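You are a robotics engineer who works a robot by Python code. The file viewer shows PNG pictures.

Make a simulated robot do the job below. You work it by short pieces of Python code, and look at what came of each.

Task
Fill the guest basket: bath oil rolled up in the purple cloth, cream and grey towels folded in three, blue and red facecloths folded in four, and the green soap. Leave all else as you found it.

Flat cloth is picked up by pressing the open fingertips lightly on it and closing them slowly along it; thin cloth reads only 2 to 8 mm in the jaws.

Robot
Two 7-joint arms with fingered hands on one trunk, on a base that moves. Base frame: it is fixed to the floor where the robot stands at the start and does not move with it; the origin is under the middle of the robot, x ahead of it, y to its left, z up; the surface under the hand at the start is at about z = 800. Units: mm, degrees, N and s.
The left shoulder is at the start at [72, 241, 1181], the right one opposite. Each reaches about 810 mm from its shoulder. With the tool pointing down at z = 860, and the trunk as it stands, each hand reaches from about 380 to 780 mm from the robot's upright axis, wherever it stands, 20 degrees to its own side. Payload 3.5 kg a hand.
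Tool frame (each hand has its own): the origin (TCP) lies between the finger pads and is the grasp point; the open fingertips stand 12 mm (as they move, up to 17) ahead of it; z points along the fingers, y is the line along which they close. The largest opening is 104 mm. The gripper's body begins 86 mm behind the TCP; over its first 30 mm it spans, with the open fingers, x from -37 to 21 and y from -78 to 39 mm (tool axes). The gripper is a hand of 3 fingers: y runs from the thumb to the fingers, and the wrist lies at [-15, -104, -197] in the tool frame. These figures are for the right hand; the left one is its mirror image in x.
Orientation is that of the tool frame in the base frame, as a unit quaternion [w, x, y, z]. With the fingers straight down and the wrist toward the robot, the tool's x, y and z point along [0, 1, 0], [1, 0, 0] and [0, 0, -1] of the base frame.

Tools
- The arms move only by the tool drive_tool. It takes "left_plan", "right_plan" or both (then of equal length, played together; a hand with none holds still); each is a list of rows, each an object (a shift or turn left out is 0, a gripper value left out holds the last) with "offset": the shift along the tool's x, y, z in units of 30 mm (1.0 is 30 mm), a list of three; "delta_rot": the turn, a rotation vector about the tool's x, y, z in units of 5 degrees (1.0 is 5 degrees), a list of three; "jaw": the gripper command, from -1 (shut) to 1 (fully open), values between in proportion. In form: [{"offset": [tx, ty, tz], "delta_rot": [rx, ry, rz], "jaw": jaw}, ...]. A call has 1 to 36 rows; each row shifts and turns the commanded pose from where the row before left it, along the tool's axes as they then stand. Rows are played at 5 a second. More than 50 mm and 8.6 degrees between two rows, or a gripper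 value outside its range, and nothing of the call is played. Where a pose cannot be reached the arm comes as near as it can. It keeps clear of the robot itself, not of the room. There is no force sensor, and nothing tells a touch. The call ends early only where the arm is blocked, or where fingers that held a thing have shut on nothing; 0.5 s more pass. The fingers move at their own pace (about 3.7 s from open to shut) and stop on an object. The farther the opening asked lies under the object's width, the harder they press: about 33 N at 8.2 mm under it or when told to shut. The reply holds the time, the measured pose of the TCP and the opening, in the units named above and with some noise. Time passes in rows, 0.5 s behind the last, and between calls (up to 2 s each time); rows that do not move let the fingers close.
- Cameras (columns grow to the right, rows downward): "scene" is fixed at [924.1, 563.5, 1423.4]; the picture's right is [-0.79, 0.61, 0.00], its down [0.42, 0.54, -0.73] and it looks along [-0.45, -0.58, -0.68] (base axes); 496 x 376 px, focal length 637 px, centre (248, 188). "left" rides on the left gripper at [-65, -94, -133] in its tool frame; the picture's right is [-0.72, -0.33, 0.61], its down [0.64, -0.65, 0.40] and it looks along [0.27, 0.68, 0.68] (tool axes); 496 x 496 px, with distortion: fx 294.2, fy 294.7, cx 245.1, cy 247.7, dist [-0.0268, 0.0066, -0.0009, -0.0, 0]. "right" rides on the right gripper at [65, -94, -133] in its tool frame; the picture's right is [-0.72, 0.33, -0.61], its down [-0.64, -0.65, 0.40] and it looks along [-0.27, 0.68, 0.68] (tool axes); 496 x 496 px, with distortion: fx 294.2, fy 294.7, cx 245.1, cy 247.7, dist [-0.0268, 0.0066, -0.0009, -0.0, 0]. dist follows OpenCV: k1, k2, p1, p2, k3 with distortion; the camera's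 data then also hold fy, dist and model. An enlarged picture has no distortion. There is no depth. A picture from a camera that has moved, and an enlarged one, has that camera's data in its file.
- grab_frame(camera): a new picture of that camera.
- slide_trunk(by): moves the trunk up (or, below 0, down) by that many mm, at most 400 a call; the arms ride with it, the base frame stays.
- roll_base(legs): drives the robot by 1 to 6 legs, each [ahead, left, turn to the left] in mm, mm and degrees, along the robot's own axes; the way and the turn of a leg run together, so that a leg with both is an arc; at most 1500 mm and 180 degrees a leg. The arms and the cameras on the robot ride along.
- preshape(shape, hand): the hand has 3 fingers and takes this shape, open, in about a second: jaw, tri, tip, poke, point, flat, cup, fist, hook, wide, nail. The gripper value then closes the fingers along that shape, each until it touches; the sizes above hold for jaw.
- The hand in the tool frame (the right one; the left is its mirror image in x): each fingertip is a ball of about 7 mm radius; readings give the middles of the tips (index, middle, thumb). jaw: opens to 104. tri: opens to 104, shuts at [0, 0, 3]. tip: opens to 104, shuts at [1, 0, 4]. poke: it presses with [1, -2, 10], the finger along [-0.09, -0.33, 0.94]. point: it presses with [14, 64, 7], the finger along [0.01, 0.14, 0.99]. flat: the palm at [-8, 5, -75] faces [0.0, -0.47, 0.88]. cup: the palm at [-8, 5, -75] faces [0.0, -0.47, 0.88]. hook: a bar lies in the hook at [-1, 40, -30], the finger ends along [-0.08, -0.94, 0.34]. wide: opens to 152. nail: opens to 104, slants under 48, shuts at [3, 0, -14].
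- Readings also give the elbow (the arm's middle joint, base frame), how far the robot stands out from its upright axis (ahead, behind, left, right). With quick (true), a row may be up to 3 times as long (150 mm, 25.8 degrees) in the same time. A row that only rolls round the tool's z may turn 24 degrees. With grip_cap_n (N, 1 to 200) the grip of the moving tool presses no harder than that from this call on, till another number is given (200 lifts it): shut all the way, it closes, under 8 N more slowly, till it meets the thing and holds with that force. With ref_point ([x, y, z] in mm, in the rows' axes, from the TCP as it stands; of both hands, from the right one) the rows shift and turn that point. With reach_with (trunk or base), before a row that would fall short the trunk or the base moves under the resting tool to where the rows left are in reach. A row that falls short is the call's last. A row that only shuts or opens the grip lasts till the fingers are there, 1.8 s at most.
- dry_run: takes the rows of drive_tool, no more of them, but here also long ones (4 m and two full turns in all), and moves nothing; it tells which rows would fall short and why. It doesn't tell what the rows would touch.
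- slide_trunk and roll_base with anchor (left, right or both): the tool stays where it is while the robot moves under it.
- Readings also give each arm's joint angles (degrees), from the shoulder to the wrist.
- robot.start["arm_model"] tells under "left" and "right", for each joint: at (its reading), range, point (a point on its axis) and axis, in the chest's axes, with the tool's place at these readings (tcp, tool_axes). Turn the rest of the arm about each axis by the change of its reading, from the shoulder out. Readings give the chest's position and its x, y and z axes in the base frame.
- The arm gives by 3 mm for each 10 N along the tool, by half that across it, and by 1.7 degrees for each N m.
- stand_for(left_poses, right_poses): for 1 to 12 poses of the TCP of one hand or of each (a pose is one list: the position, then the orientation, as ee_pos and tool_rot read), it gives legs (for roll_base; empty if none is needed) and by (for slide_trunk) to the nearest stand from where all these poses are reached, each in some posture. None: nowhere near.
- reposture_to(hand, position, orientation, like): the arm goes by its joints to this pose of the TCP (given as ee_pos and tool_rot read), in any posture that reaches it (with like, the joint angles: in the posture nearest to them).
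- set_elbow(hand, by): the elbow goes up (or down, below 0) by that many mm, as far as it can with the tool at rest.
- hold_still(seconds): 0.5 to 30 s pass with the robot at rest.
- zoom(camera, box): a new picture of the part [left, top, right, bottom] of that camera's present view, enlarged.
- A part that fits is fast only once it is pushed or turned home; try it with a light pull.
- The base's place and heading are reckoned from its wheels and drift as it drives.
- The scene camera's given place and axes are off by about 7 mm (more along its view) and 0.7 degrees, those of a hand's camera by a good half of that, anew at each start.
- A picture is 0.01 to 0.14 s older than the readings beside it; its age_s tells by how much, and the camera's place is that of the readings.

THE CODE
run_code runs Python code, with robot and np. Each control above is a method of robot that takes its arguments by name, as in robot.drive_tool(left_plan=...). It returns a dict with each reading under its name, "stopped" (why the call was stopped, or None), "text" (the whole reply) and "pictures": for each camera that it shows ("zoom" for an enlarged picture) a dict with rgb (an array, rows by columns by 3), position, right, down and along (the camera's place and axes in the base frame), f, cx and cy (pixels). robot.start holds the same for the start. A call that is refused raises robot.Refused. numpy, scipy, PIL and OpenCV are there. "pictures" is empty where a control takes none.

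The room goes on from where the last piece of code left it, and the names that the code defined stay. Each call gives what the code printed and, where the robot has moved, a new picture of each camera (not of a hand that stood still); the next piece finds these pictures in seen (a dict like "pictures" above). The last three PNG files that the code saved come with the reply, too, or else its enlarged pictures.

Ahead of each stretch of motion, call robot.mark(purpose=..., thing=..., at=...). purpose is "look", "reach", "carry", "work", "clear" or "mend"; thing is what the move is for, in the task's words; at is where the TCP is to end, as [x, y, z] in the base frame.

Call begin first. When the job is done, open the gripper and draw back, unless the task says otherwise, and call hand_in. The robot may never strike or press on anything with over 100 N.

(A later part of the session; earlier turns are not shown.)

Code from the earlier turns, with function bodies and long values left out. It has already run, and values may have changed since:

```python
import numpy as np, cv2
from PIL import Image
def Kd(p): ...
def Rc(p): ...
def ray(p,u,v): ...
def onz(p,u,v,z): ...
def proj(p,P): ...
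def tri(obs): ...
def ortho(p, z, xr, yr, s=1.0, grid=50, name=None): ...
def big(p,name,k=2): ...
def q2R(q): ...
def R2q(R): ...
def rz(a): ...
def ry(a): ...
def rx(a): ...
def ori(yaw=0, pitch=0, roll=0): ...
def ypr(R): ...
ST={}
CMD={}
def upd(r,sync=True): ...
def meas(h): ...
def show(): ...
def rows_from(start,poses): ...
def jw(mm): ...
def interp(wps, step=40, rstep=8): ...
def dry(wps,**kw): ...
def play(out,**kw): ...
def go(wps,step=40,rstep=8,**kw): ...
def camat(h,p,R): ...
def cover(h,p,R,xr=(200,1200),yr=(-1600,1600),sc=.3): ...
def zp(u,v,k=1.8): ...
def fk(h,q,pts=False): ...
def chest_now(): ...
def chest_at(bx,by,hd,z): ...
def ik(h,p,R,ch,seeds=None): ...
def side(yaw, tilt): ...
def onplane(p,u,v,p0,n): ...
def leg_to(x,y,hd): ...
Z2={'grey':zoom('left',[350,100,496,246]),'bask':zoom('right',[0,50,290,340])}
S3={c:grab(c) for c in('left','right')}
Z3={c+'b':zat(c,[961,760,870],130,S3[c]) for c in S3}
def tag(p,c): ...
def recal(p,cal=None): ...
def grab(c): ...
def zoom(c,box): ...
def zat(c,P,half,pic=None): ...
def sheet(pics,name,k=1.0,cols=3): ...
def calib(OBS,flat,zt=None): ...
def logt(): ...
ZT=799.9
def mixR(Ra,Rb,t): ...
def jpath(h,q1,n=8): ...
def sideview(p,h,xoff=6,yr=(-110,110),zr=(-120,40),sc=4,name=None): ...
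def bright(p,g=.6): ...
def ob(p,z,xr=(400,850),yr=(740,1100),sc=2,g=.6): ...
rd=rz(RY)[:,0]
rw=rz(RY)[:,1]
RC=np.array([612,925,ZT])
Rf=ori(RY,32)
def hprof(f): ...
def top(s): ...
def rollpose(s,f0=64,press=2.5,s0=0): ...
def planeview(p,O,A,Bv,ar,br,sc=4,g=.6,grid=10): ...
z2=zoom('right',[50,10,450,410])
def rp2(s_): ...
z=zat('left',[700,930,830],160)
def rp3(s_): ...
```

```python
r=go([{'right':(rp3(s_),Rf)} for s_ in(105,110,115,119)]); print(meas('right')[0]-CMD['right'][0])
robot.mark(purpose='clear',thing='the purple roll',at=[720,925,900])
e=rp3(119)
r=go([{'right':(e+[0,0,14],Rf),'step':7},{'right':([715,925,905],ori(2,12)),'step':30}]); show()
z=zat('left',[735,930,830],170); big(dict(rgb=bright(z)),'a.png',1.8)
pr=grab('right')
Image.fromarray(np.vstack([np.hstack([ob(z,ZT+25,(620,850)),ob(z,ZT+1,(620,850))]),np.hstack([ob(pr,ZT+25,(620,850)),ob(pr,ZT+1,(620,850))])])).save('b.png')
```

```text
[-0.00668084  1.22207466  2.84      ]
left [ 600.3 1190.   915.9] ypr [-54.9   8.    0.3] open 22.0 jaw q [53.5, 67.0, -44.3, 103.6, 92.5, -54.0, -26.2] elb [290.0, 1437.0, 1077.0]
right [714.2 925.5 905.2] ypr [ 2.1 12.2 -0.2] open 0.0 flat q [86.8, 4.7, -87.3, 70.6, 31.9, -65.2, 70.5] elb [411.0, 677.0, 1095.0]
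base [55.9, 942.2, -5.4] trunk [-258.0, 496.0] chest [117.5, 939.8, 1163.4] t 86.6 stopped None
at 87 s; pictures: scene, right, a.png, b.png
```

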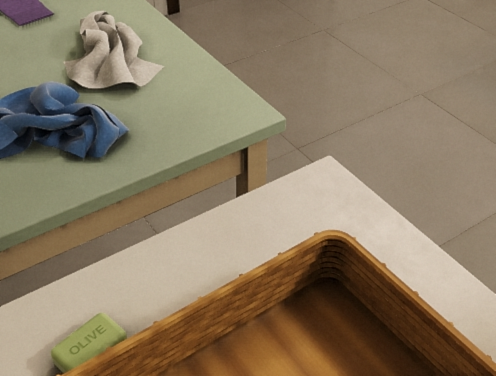

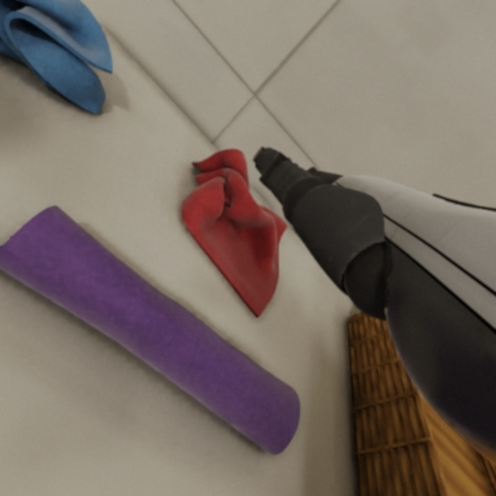

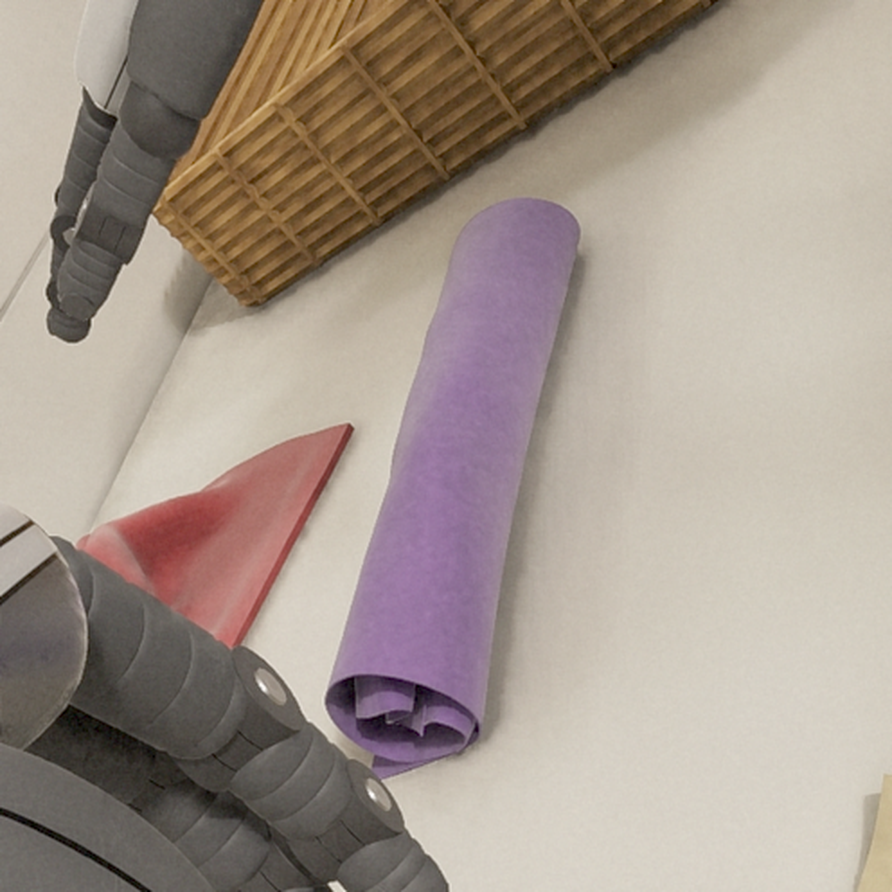

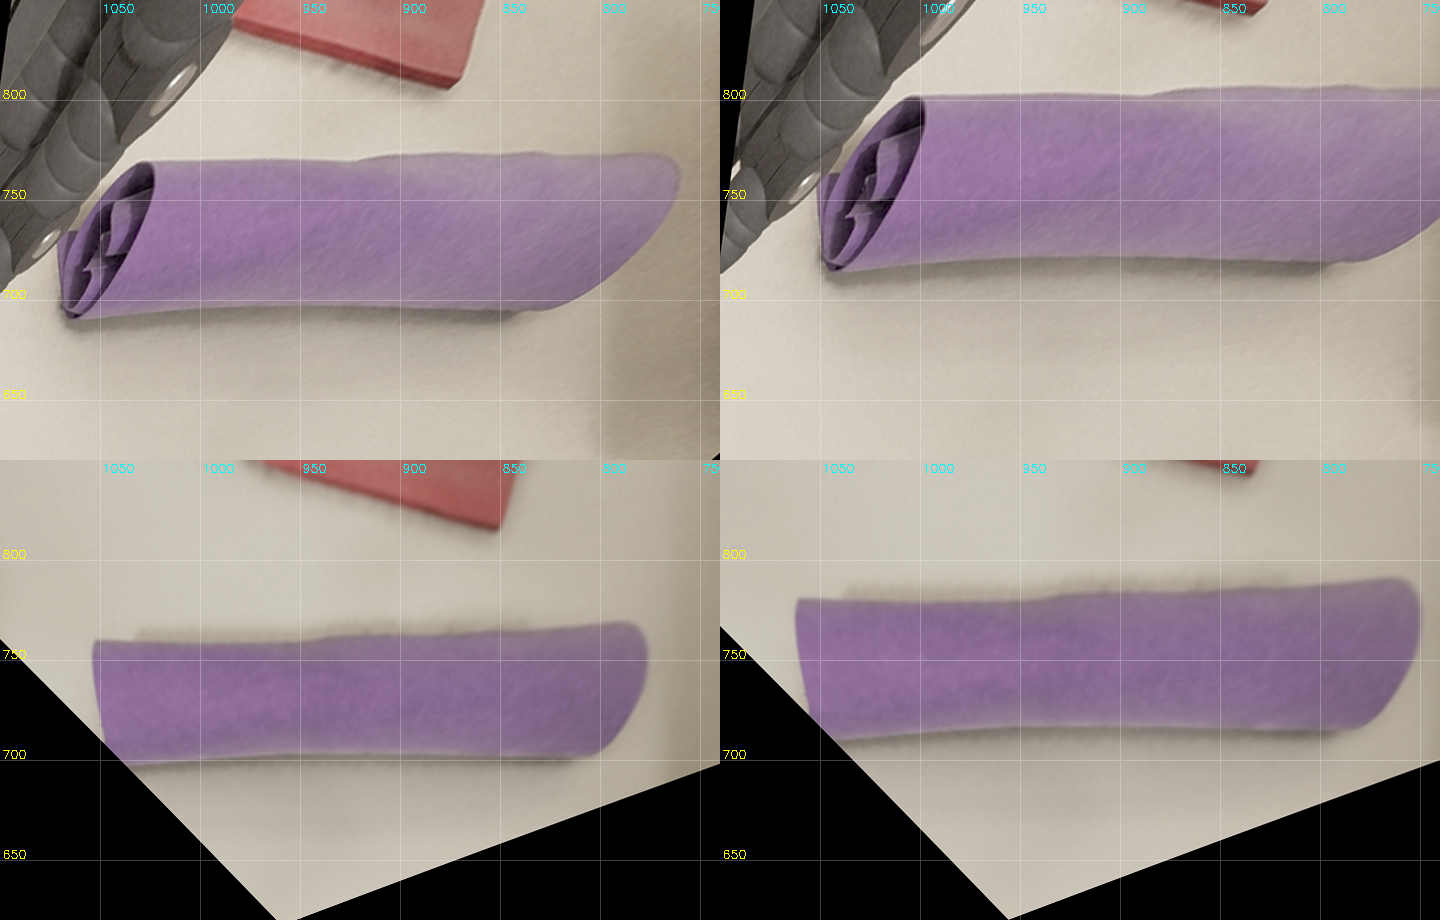

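```python
def tag_old(p,c,Rt):
    p=dict(p);p['cam']=c;p['Rt']=Rt;p['raw']={k:np.array(p[k],float) for k in('position','right','down','along')};return recal(p)
zb2=tag_old(Z2['bask'],'right',ori(-61.7,-14.2,.1)); zg=tag_old(Z2['grey'],'left',ori(54.5,-13.9,.1))
l3=tag_old(S3['left'],'left',ori(-34.9,-10.1,.1)); r3=tag_old(S3['right'],'right',ori(11.9,-3.1,-.2))
Image.fromarray(np.hstack([ob(zb2,890,(480,1100),(160,720),1.3,.8),ob(l3,890,(480,1100),(160,720),1.3,.8)])).save('a.png')
Image.fromarray(ob(zg,803,(650,1050),(1350,1750),2.2,.7)).save('b.png')
Image.fromarray(ob(recal(Z3['cream']),810,(400,750),(1050,1520),2.2,.8)).save('c.png')
```

```text
at 87 s; pictures: a.png, b.png, c.png
```

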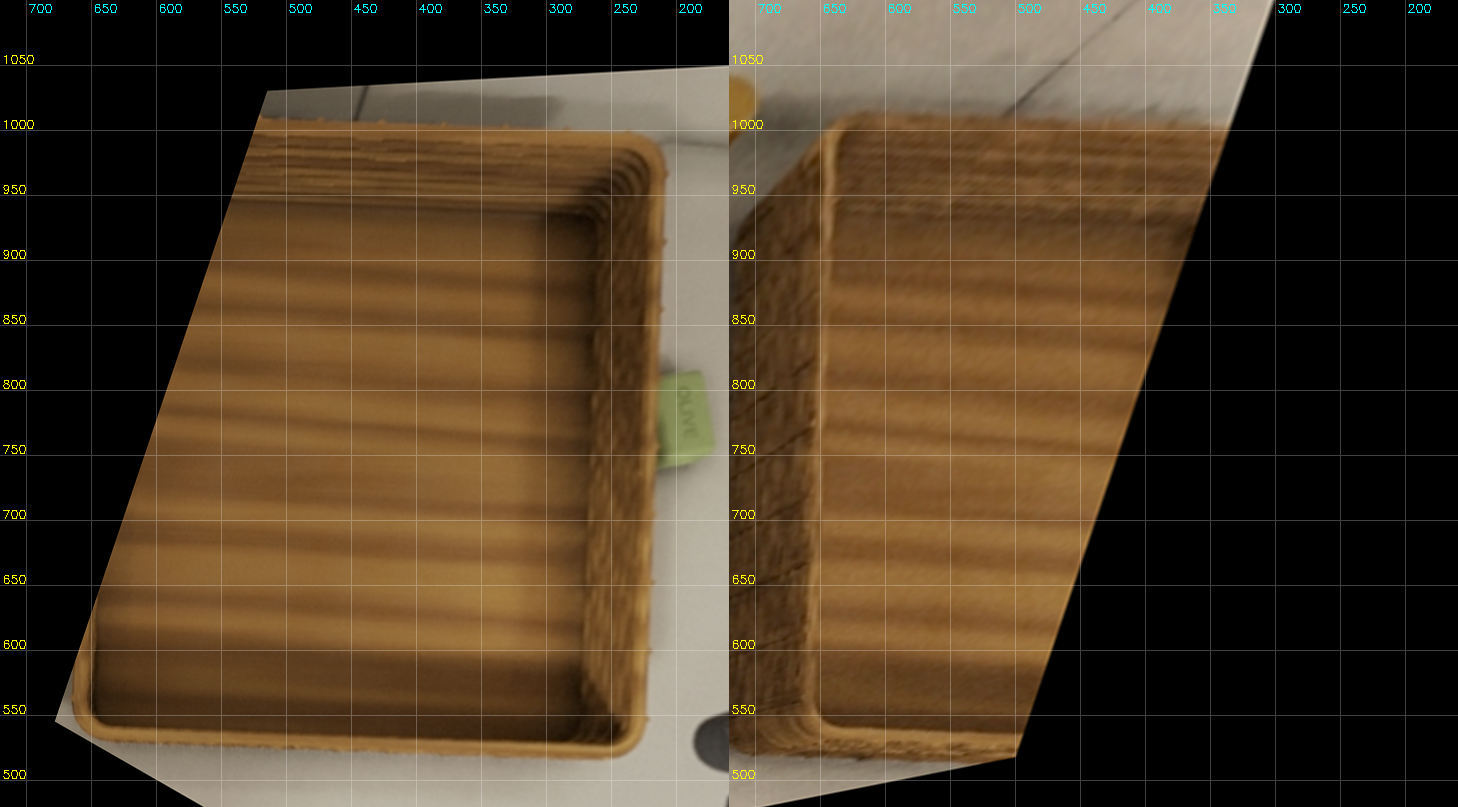

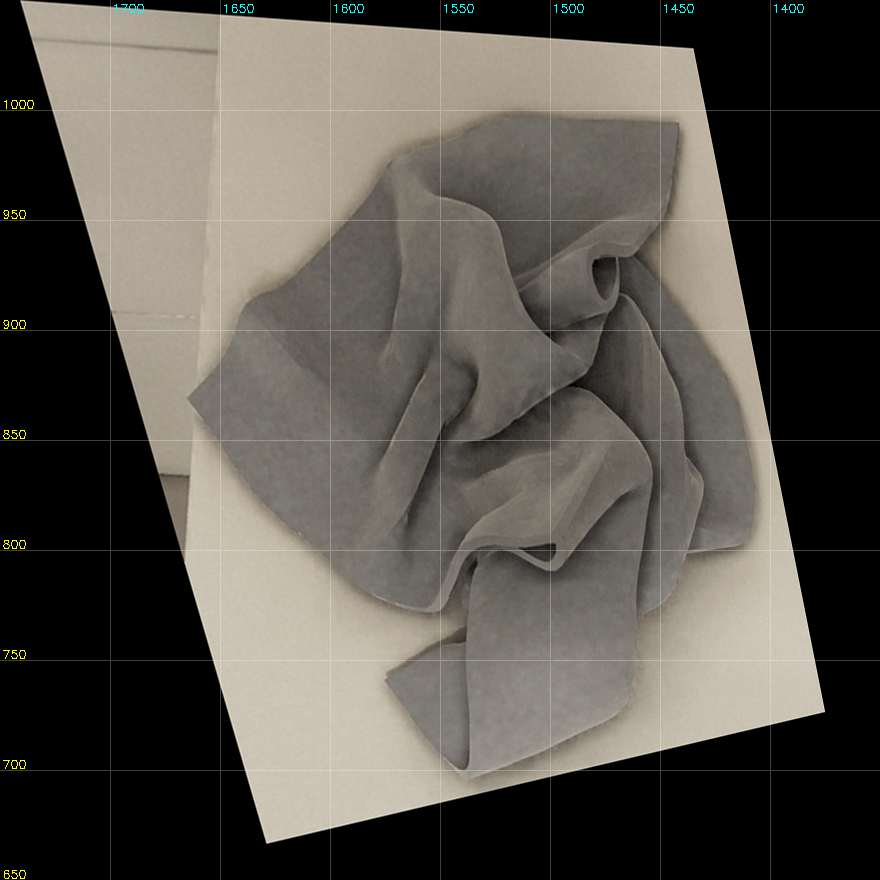

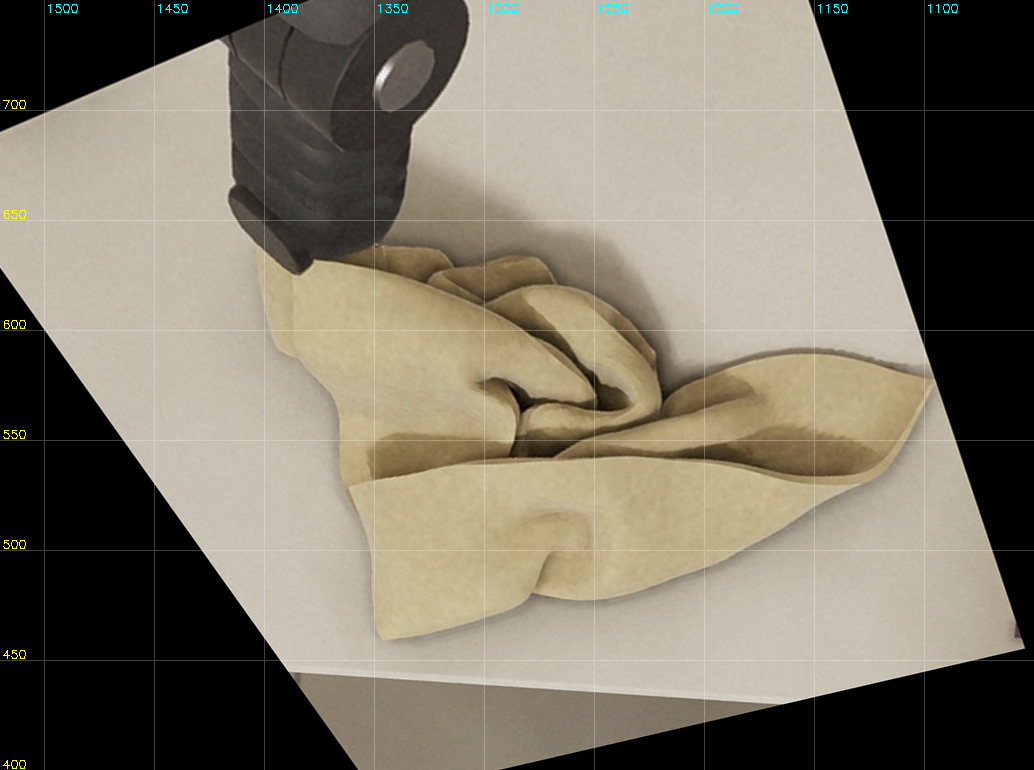

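```python
RC=np.array([732,921,ZT]);RY=1.5;rd=rz(RY)[:,0];rw=rz(RY)[:,1];Rf=ori(RY,32)
def rp4(s_):
    p=RC+rd*(-66+2*s_)-rw*18;p[2]=847-hprof(66-s_)-4;return p
robot.mark(purpose='work',thing='roll the bath oil up in the purple cloth',at=[float(a) for a in rp4(44)])
W=[{'right':(rp4(0)+[0,0,22],Rf),'step':30},{'right':(rp4(0),Rf),'step':6}]+[{'right':(rp4(s_),Rf)} for s_ in np.linspace(5.5,44,8)]
r=go(W); print(meas('right')[0]-CMD['right'][0])
z=zat('left',[770,930,830],170); big(dict(rgb=bright(z)),'a.png',1.8)
Image.fromarray(np.hstack([ob(z,ZT+25,(620,880)),ob(z,ZT+1,(620,880))])).save('b.png')
```

```text
[0.33635378 1.61793899 0.0784    ]
at 90 s; pictures: scene, right, a.png, b.png
```

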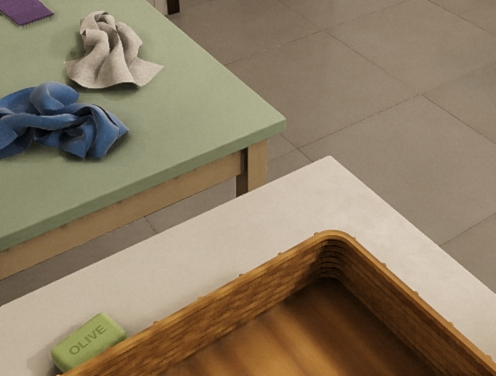

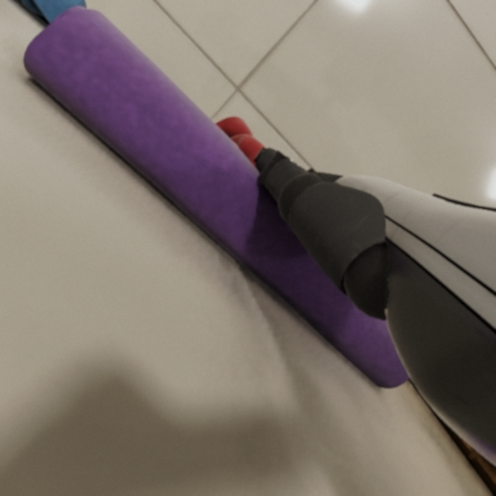

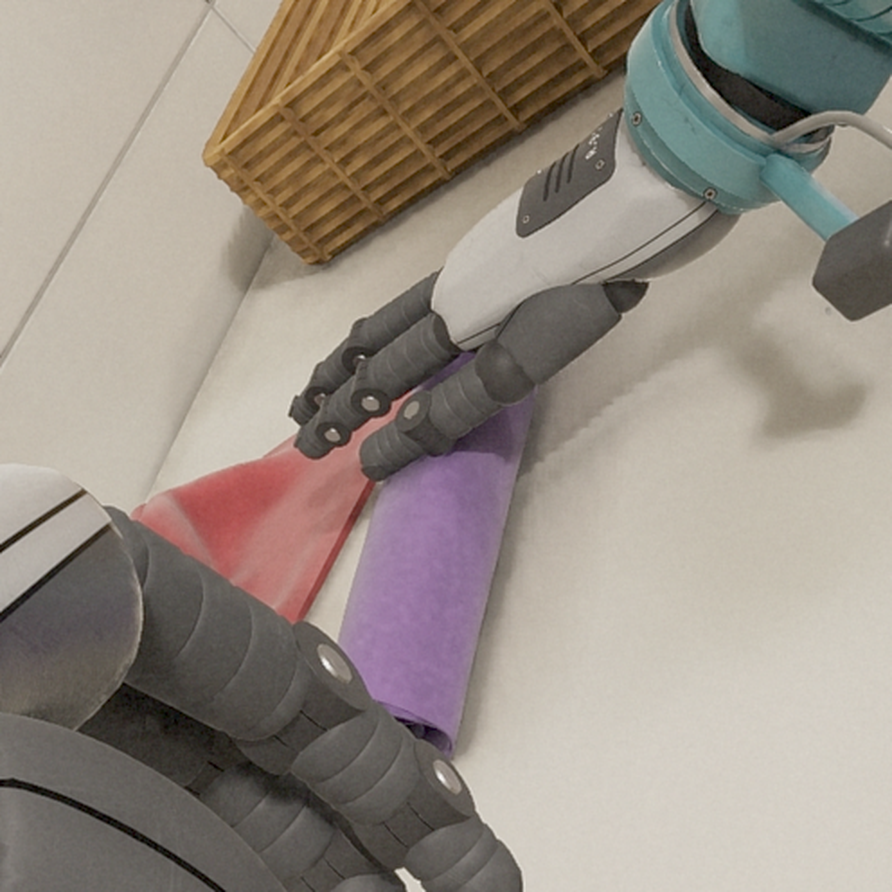

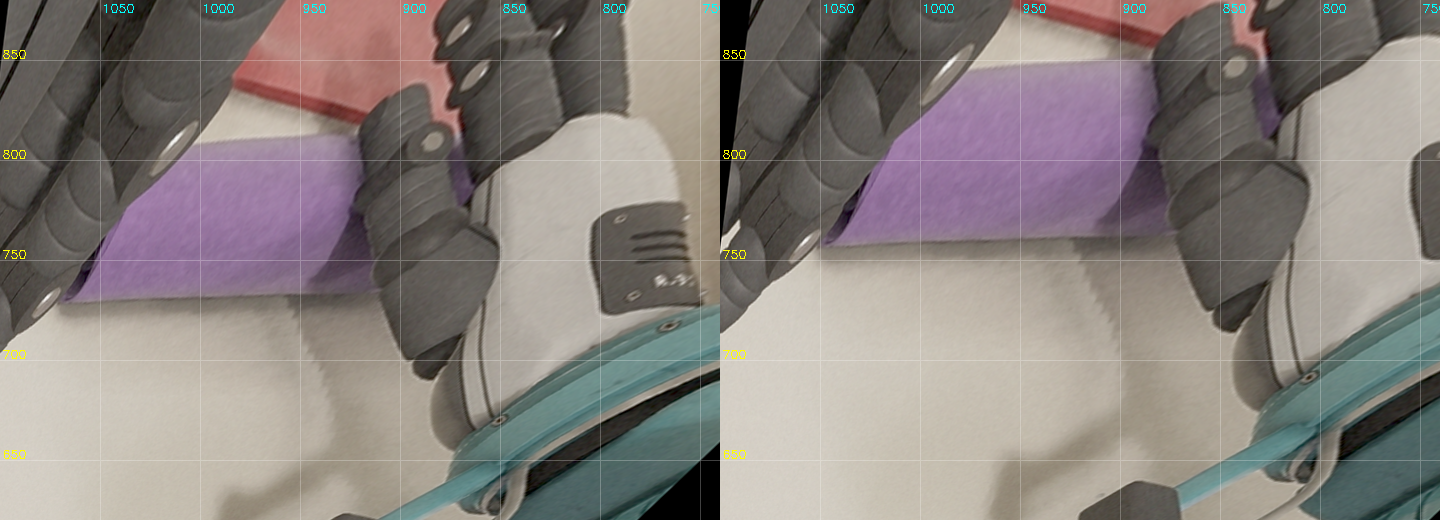

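```python
robot.mark(purpose='reach',thing='the purple roll',at=[773,927,824])
e=rp4(44)
r=go([{'right':(e+[0,0,14],Rf),'step':7},{'right':([748,927,895],ori(2.5,22)),'step':30}])
r=upd(robot.preshape(shape='jaw',hand='right')); show()
pr=grab('right');pl=grab('left'); z=zat('right',[773,930,825],150,pr)
Image.fromarray(np.hstack([ob(z,ZT+24,(650,880)),ob(pl,ZT+24,(650,880))])).save('b.png'); big(dict(rgb=bright(z)),'a.png',1.5)
```

```text
left [ 600.3 1190.1  916. ] ypr [-54.9   8.    0.3] open 22.0 jaw q [53.5, 67.0, -44.3, 103.5, 92.5, -53.9, -26.2] elb [290.0, 1437.0, 1077.0]
right [747.6 928.2 894.4] ypr [ 2.8 21.9 -0.1] open 99.2 jaw q [85.2, 2.9, -92.0, 64.9, 20.1, -56.2, 78.5] elb [409.0, 687.0, 1085.0]
base [55.9, 942.2, -5.4] trunk [-258.0, 496.0] chest [117.3, 939.8, 1163.8] t 92.8 stopped None
at 93 s; pictures: scene, right, b.png, a.png
```

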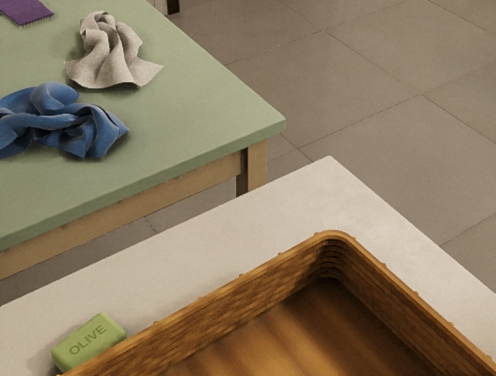

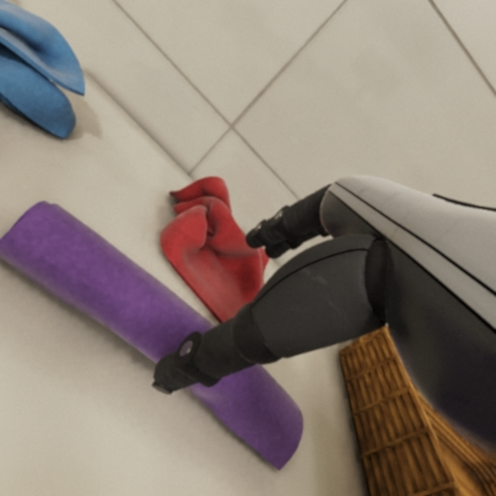

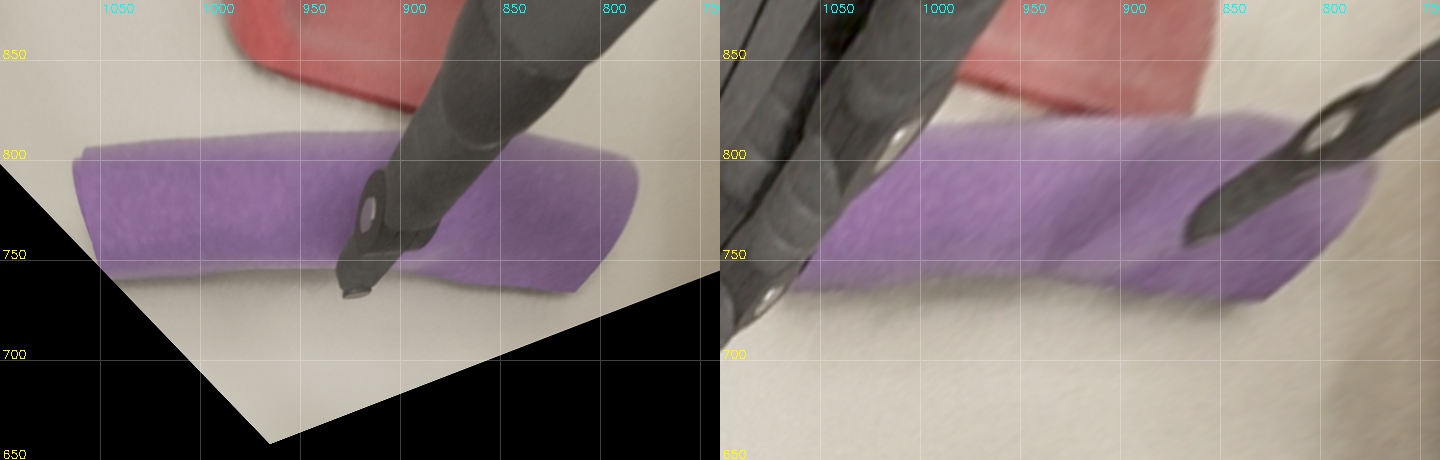

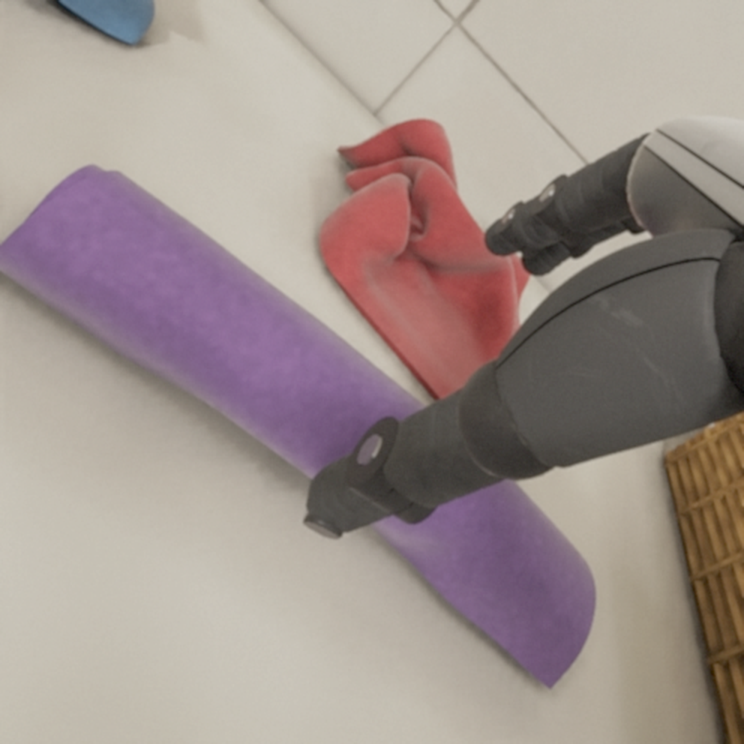

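```python
Rk=ori(1.5,15);Pk=np.array([778,927,822.7])
W=[{'right':(Pk+[-6,0,40],Rk,jw(70)),'n':5},{'right':(Pk,Rk),'step':10}]
print(dry(W+[{'right':([760,927,965],Rk)}]))
r=go(W,grip_cap_n=16); show()
r=go([{'right':(None,None,-1),'n':2}]); print(ST['right_opening'],ST['right_fingertips'])
robot.mark(purpose='carry',thing='the purple roll into the basket',at=[950,497,830])
r=go([{'right':(Pk+[0,0,20],Rk),'step':7},{'right':([765,927,900],Rk),'step':20}]); show()
z=zat('left',meas('right')[0],170); big(dict(rgb=bright(z)),'a.png',1.6)
```

```text
every row is in reach
right fingertips at the last pose, as now bent (base frame): [[817.0, 934.0, 977.0], [821.0, 917.0, 977.0], [712.0, 936.0, 948.0]]
left [ 600.2 1190.2  916. ] ypr [-54.9   7.9   0.4] open 22.0 jaw q [53.5, 67.0, -44.4, 103.5, 92.5, -54.0, -26.2] elb [290.0, 1437.0, 1077.0]
right [777.8 927.5 823.4] ypr [ 1.3 14.8 -0. ] open 71.1 jaw q [79.9, -14.1, -89.6, 24.7, 31.2, -38.1, 61.8] elb [393.0, 776.0, 1065.0]
base [55.9, 942.2, -5.4] trunk [-258.0, 496.0] chest [117.2, 940.0, 1163.8] t 95.2 stopped None
36.5 [[5.3, 23.1, 3.7], [-11.0, 22.0, 4.2], [0.8, -33.5, 3.3]]
left [ 600.6 1190.2  915.8] ypr [-54.9   7.9   0.4] open 22.0 jaw q [53.4, 66.9, -44.4, 103.4, 92.5, -53.9, -26.3] elb [290.0, 1437.0, 1077.0]
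right [765.2 926.6 900.5] ypr [ 1.3 14.9 -0.1] open 36.1 jaw q [87.8, -3.0, -89.5, 50.7, 33.6, -53.8, 66.5] elb [412.0, 718.0, 1101.0]
base [55.9, 942.2, -5.4] trunk [-258.0, 496.0] chest [117.3, 939.9, 1164.0] t 99.3 stopped None
at 99 s; pictures: scene, right, a.png
```

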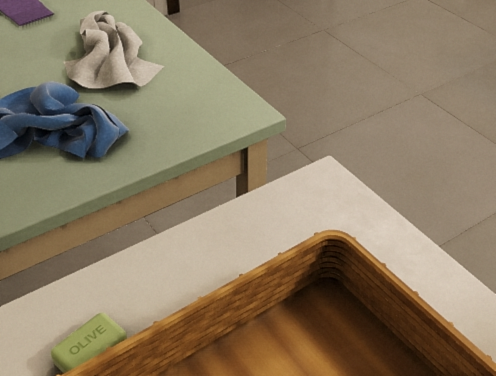

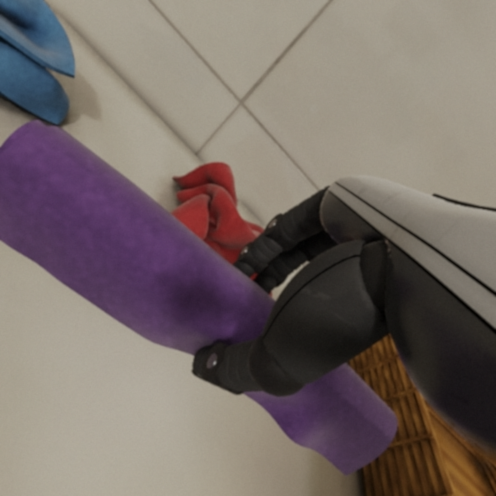

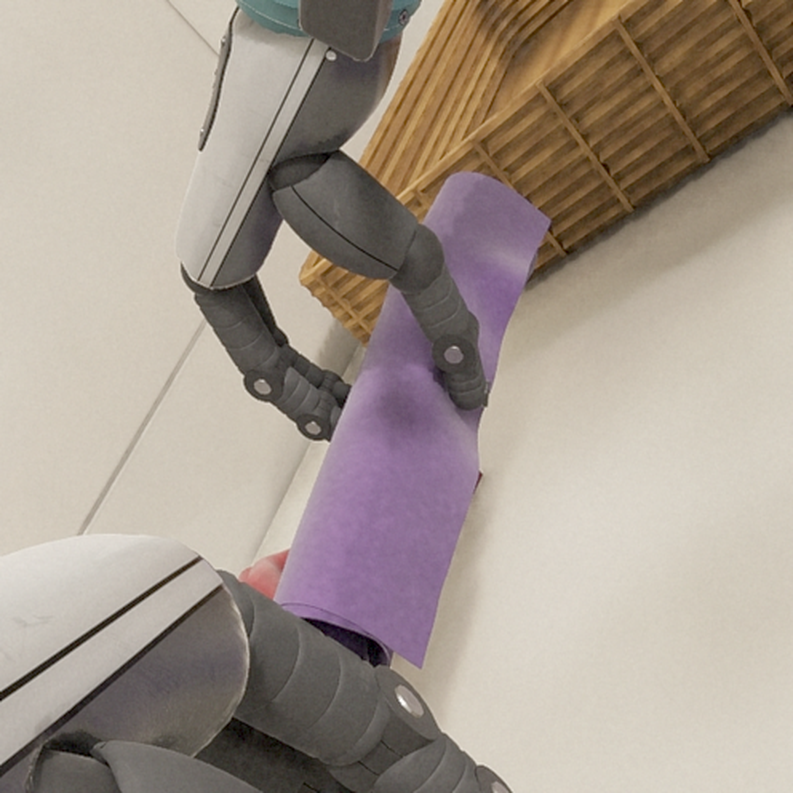

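```python
r=go([{'right':([730,860,965],ori(-3,17)),'left':([590,1180,960],ori(-50,5))}],step=30)
r=upd(robot.roll_base(legs=[leg_to(182,735,-2.5)])); show()
pr=grab('right');pl=grab('left')
Image.fromarray(np.hstack([ob(pr,890,(480,1100),(160,720),1.3,.8),ob(pl,890,(480,1100),(160,720),1.3,.8)])).save('a.png')
Rp=ori(-1.8,19)
print(dry([{'right':([935,497,950],Rp)},{'right':([948,497,831],Rp)}]))
```

```text
left [705.1 998.1 959.3] ypr [-47.5   5.    0. ] open 22.0 jaw q [59.7, 67.2, -44.0, 109.6, 86.7, -61.3, -11.2] elb [401.0, 1241.0, 1091.0]
right [859.  685.2 965.6] ypr [-0.8 16.8  0.2] open 36.1 jaw q [92.7, 14.3, -87.4, 79.4, 32.7, -68.5, 73.9] elb [549.0, 436.0, 1128.0]
base [185.4, 737.3, -2.2] trunk [-259.0, 495.0] chest [243.5, 736.4, 1164.9] t 109.4 stopped None
every row is in reach
right fingertips at the last pose, as now bent (base frame): [[971.0, 502.0, 834.0], [970.0, 485.0, 834.0], [917.0, 498.0, 817.0]]
at 110 s; pictures: scene, right, left, a.png
```

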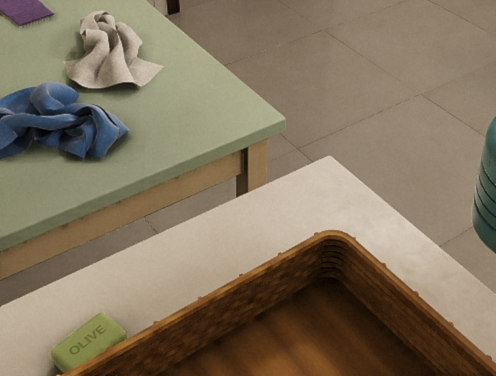

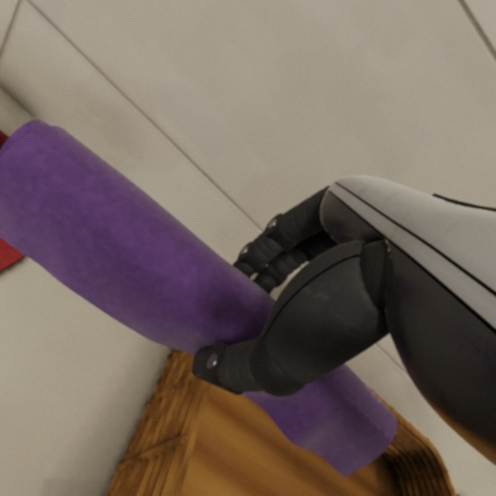

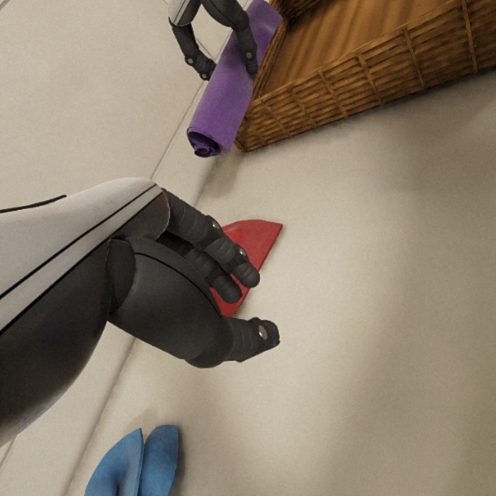

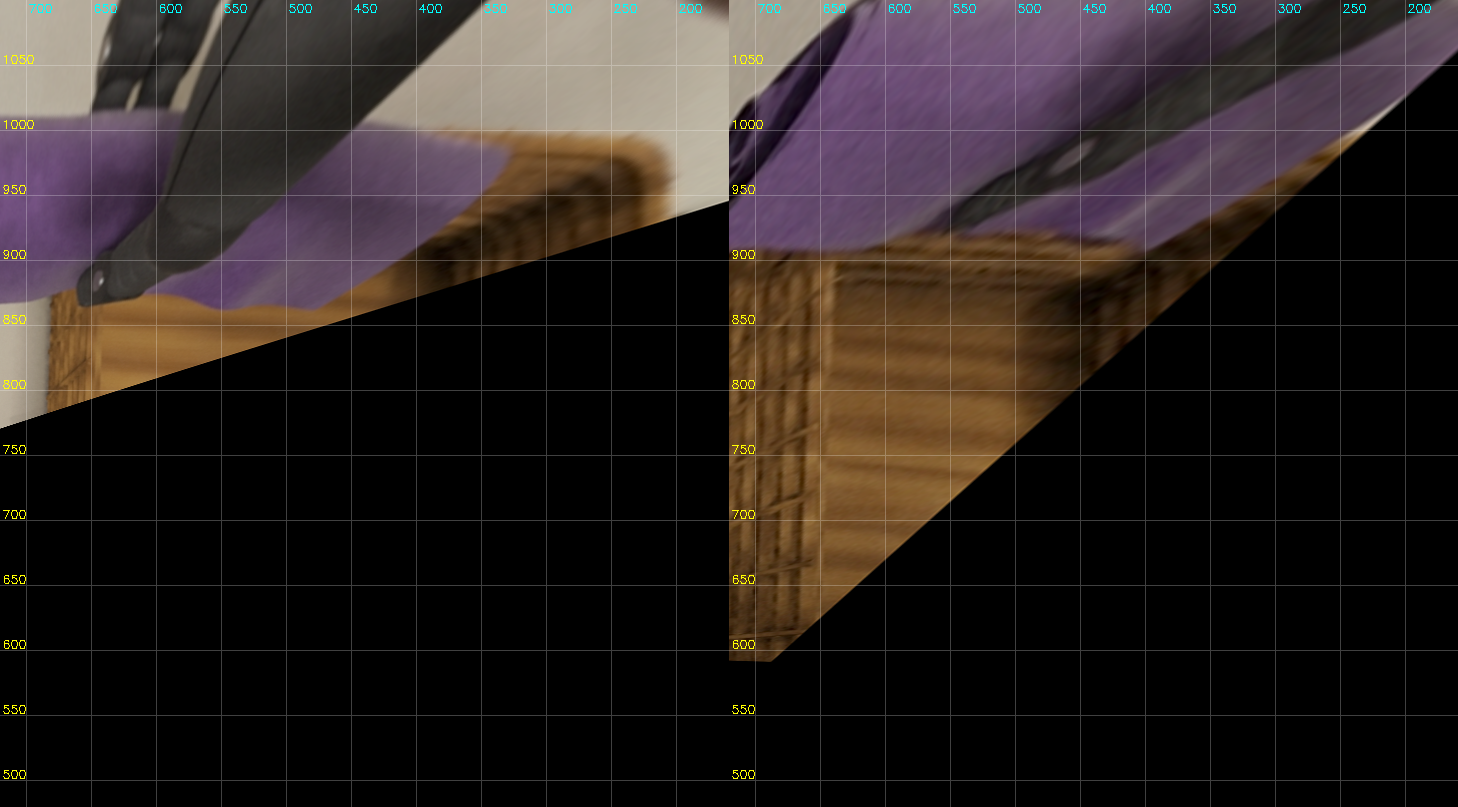

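```python
Pp=np.array([938,497,830.])
r=go([{'right':([900,560,965],Rp)},{'right':([928,500,945],Rp)},{'right':(Pp+[0,0,14],Rp),'step':22}],step=35); show()
pr=grab('right');pl=grab('left')
o,rr=ray(zb2,*proj(zb2,[943,450,890]));print('floor z if the wall is at 995:',o[2]+rr[2]*(995-o[0])/rr[0])
sheet([bright(pr,.8),bright(zat('left',[938,500,880],170,pl),.8)],'a.png',1.6,2)
```

```text
left [705.6 997.3 959.6] ypr [-47.6   4.9  -0.1] open 22.0 jaw q [59.7, 67.3, -44.0, 109.7, 86.7, -61.4, -11.1] elb [401.0, 1241.0, 1091.0]
right [938.6 497.  843.5] ypr [-1.7 18.8  0. ] open 36.1 jaw q [81.2, 23.4, -88.4, 51.7, 32.2, -32.5, 60.3] elb [524.0, 390.0, 1072.0]
base [185.4, 737.2, -2.2] trunk [-259.0, 495.0] chest [244.1, 735.6, 1164.6] t 112.2 stopped None
floor z if the wall is at 995: 817.8619069308155
at 112 s; pictures: scene, right, a.png
```

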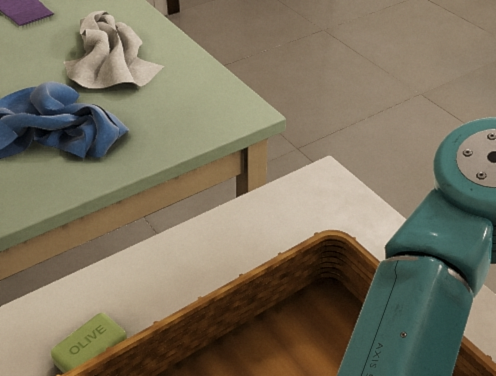

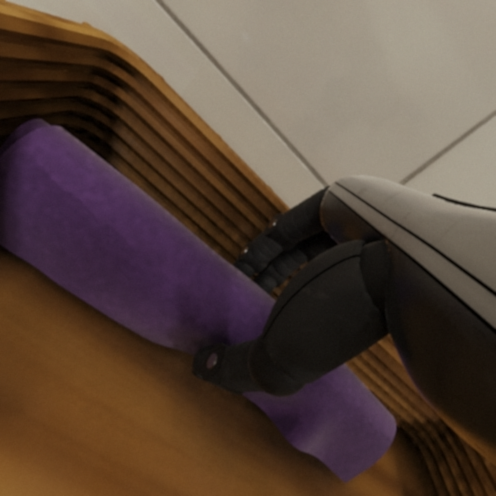

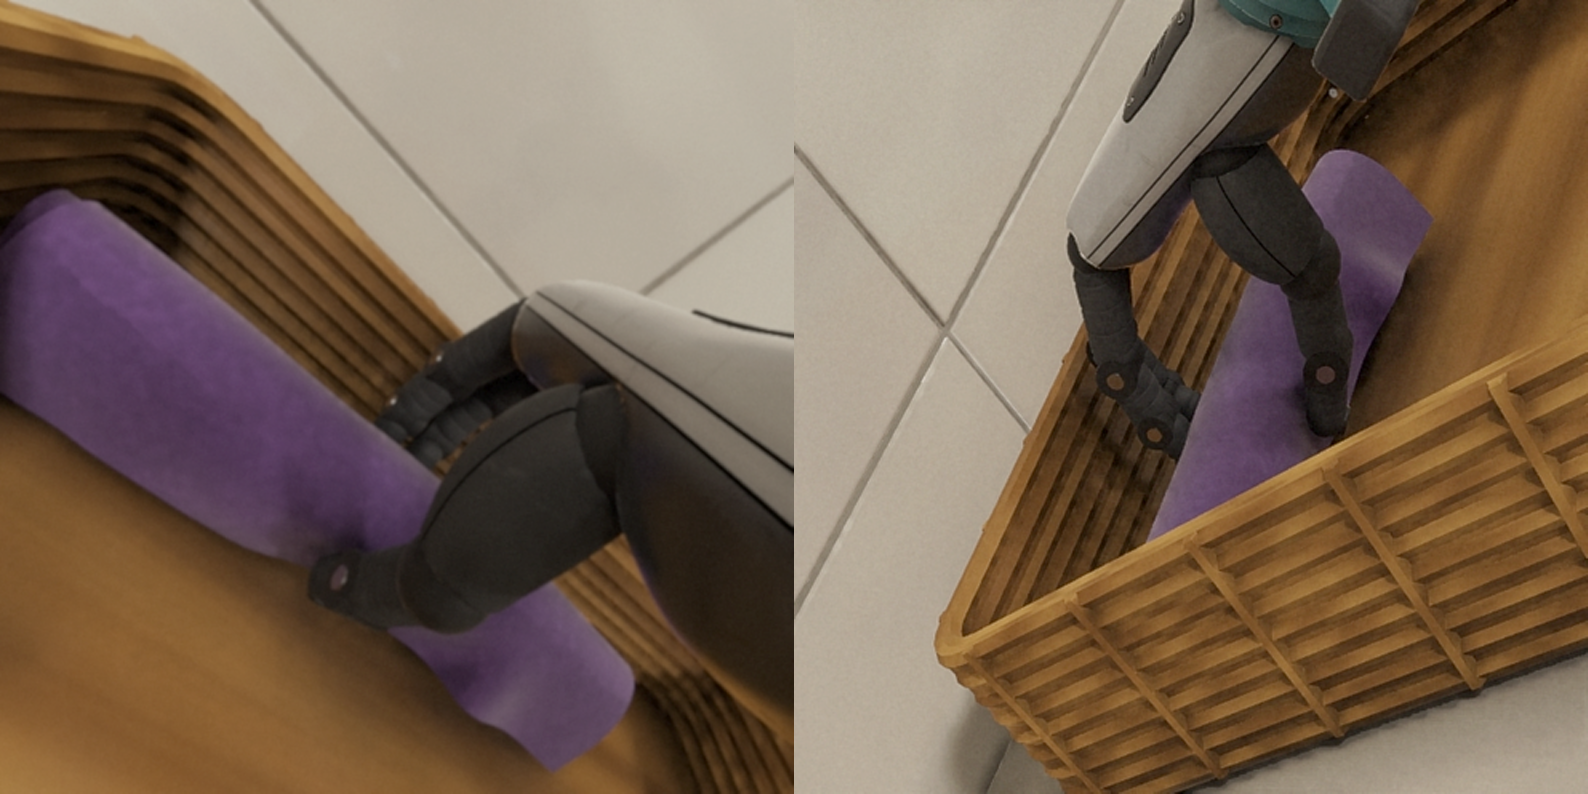

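```python
for zz in(835,831,827):
    r=go([{'right':([936,497,zz],Rp),'step':4}]); d=meas('right')[0][2]-zz; print(zz,round(d,1),ST['right_fingertips'])
    if d>1.6: break
pr=grab('right');pl=grab('left')
sheet([bright(pr,.8),bright(zat('left',[938,500,860],120,pl),.8)],'a.png',1.6,2)
```

```text
835 -0.5 [[5.3, 23.1, 3.7], [-10.3, 20.8, 3.7], [0.8, -33.5, 3.3]]
831 0.3 [[5.3, 23.1, 3.7], [-10.3, 20.8, 3.7], [0.8, -33.5, 3.3]]
827 3.4 [[5.3, 23.1, 3.7], [-11.7, 22.7, 4.1], [0.8, -33.5, 3.3]]
at 114 s; pictures: scene, right, a.png
```

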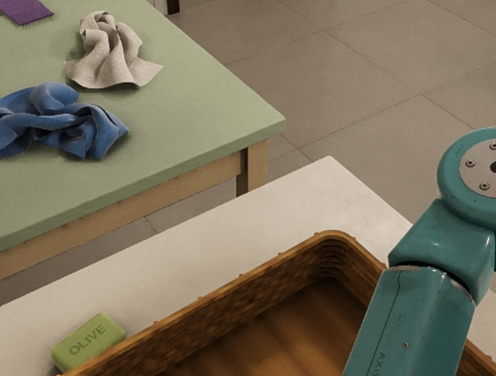

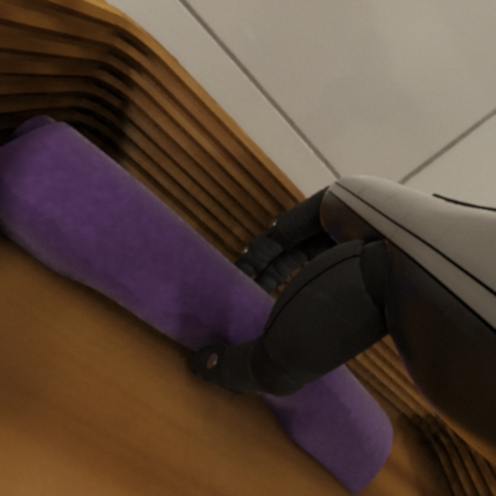

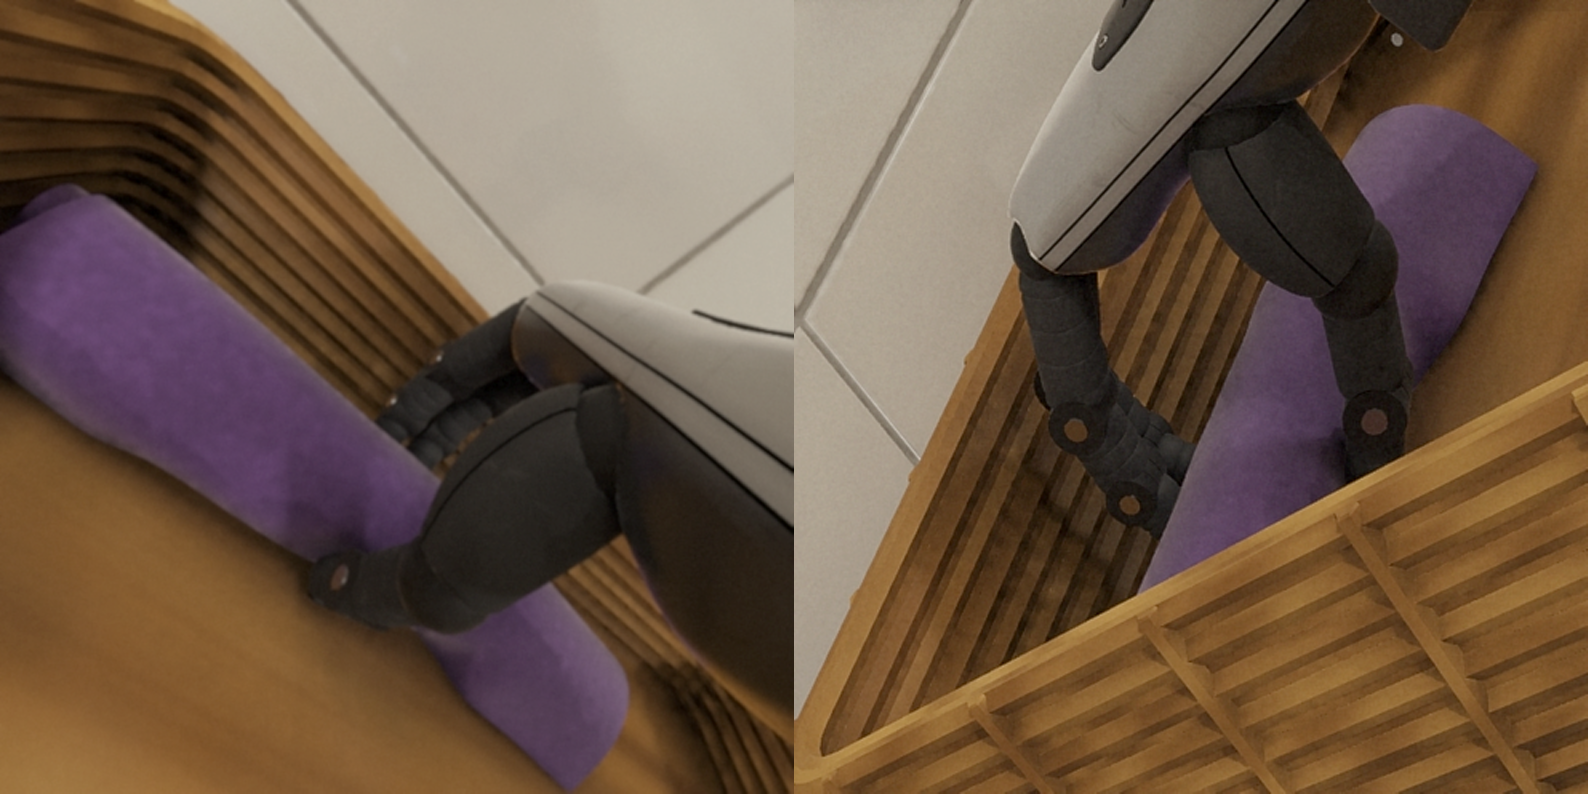

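```python
ZB=807.5
robot.mark(purpose='clear',thing='the purple roll',at=[680,480,1050])
r=go([{'right':([936,497,831.5],Rp)},{'right':(None,None,jw(62))}]); print(ST['right_opening'])
r=go([{'right':([928,497,870],Rp),'step':13},{'right':([860,497,960],ori(0,10),jw(45)),'step':35},{'right':([690,480,1060],ori(-5,-3)),'step':40}]); show()
z=zat('right',[935,497,830],190); Image.fromarray(ob(z,832,(800,1050),(300,700),2.5,.7)).save('a.png')
```

```text
61.2
left [705.6 997.6 958.8] ypr [-47.5   4.9  -0.1] open 22.0 jaw q [59.6, 67.2, -44.1, 109.5, 86.7, -61.2, -11.2] elb [401.0, 1241.0, 1092.0]
right [ 690.   479.2 1059.8] ypr [-4.9 -2.9  0. ] open 45.2 jaw q [108.4, 56.0, -81.1, 116.2, 71.5, -86.6, 62.0] elb [433.0, 253.0, 1197.0]
base [185.4, 737.2, -2.2] trunk [-259.0, 495.0] chest [243.9, 735.8, 1165.4] t 118.6 stopped None
at 119 s; pictures: scene, right, a.png
```

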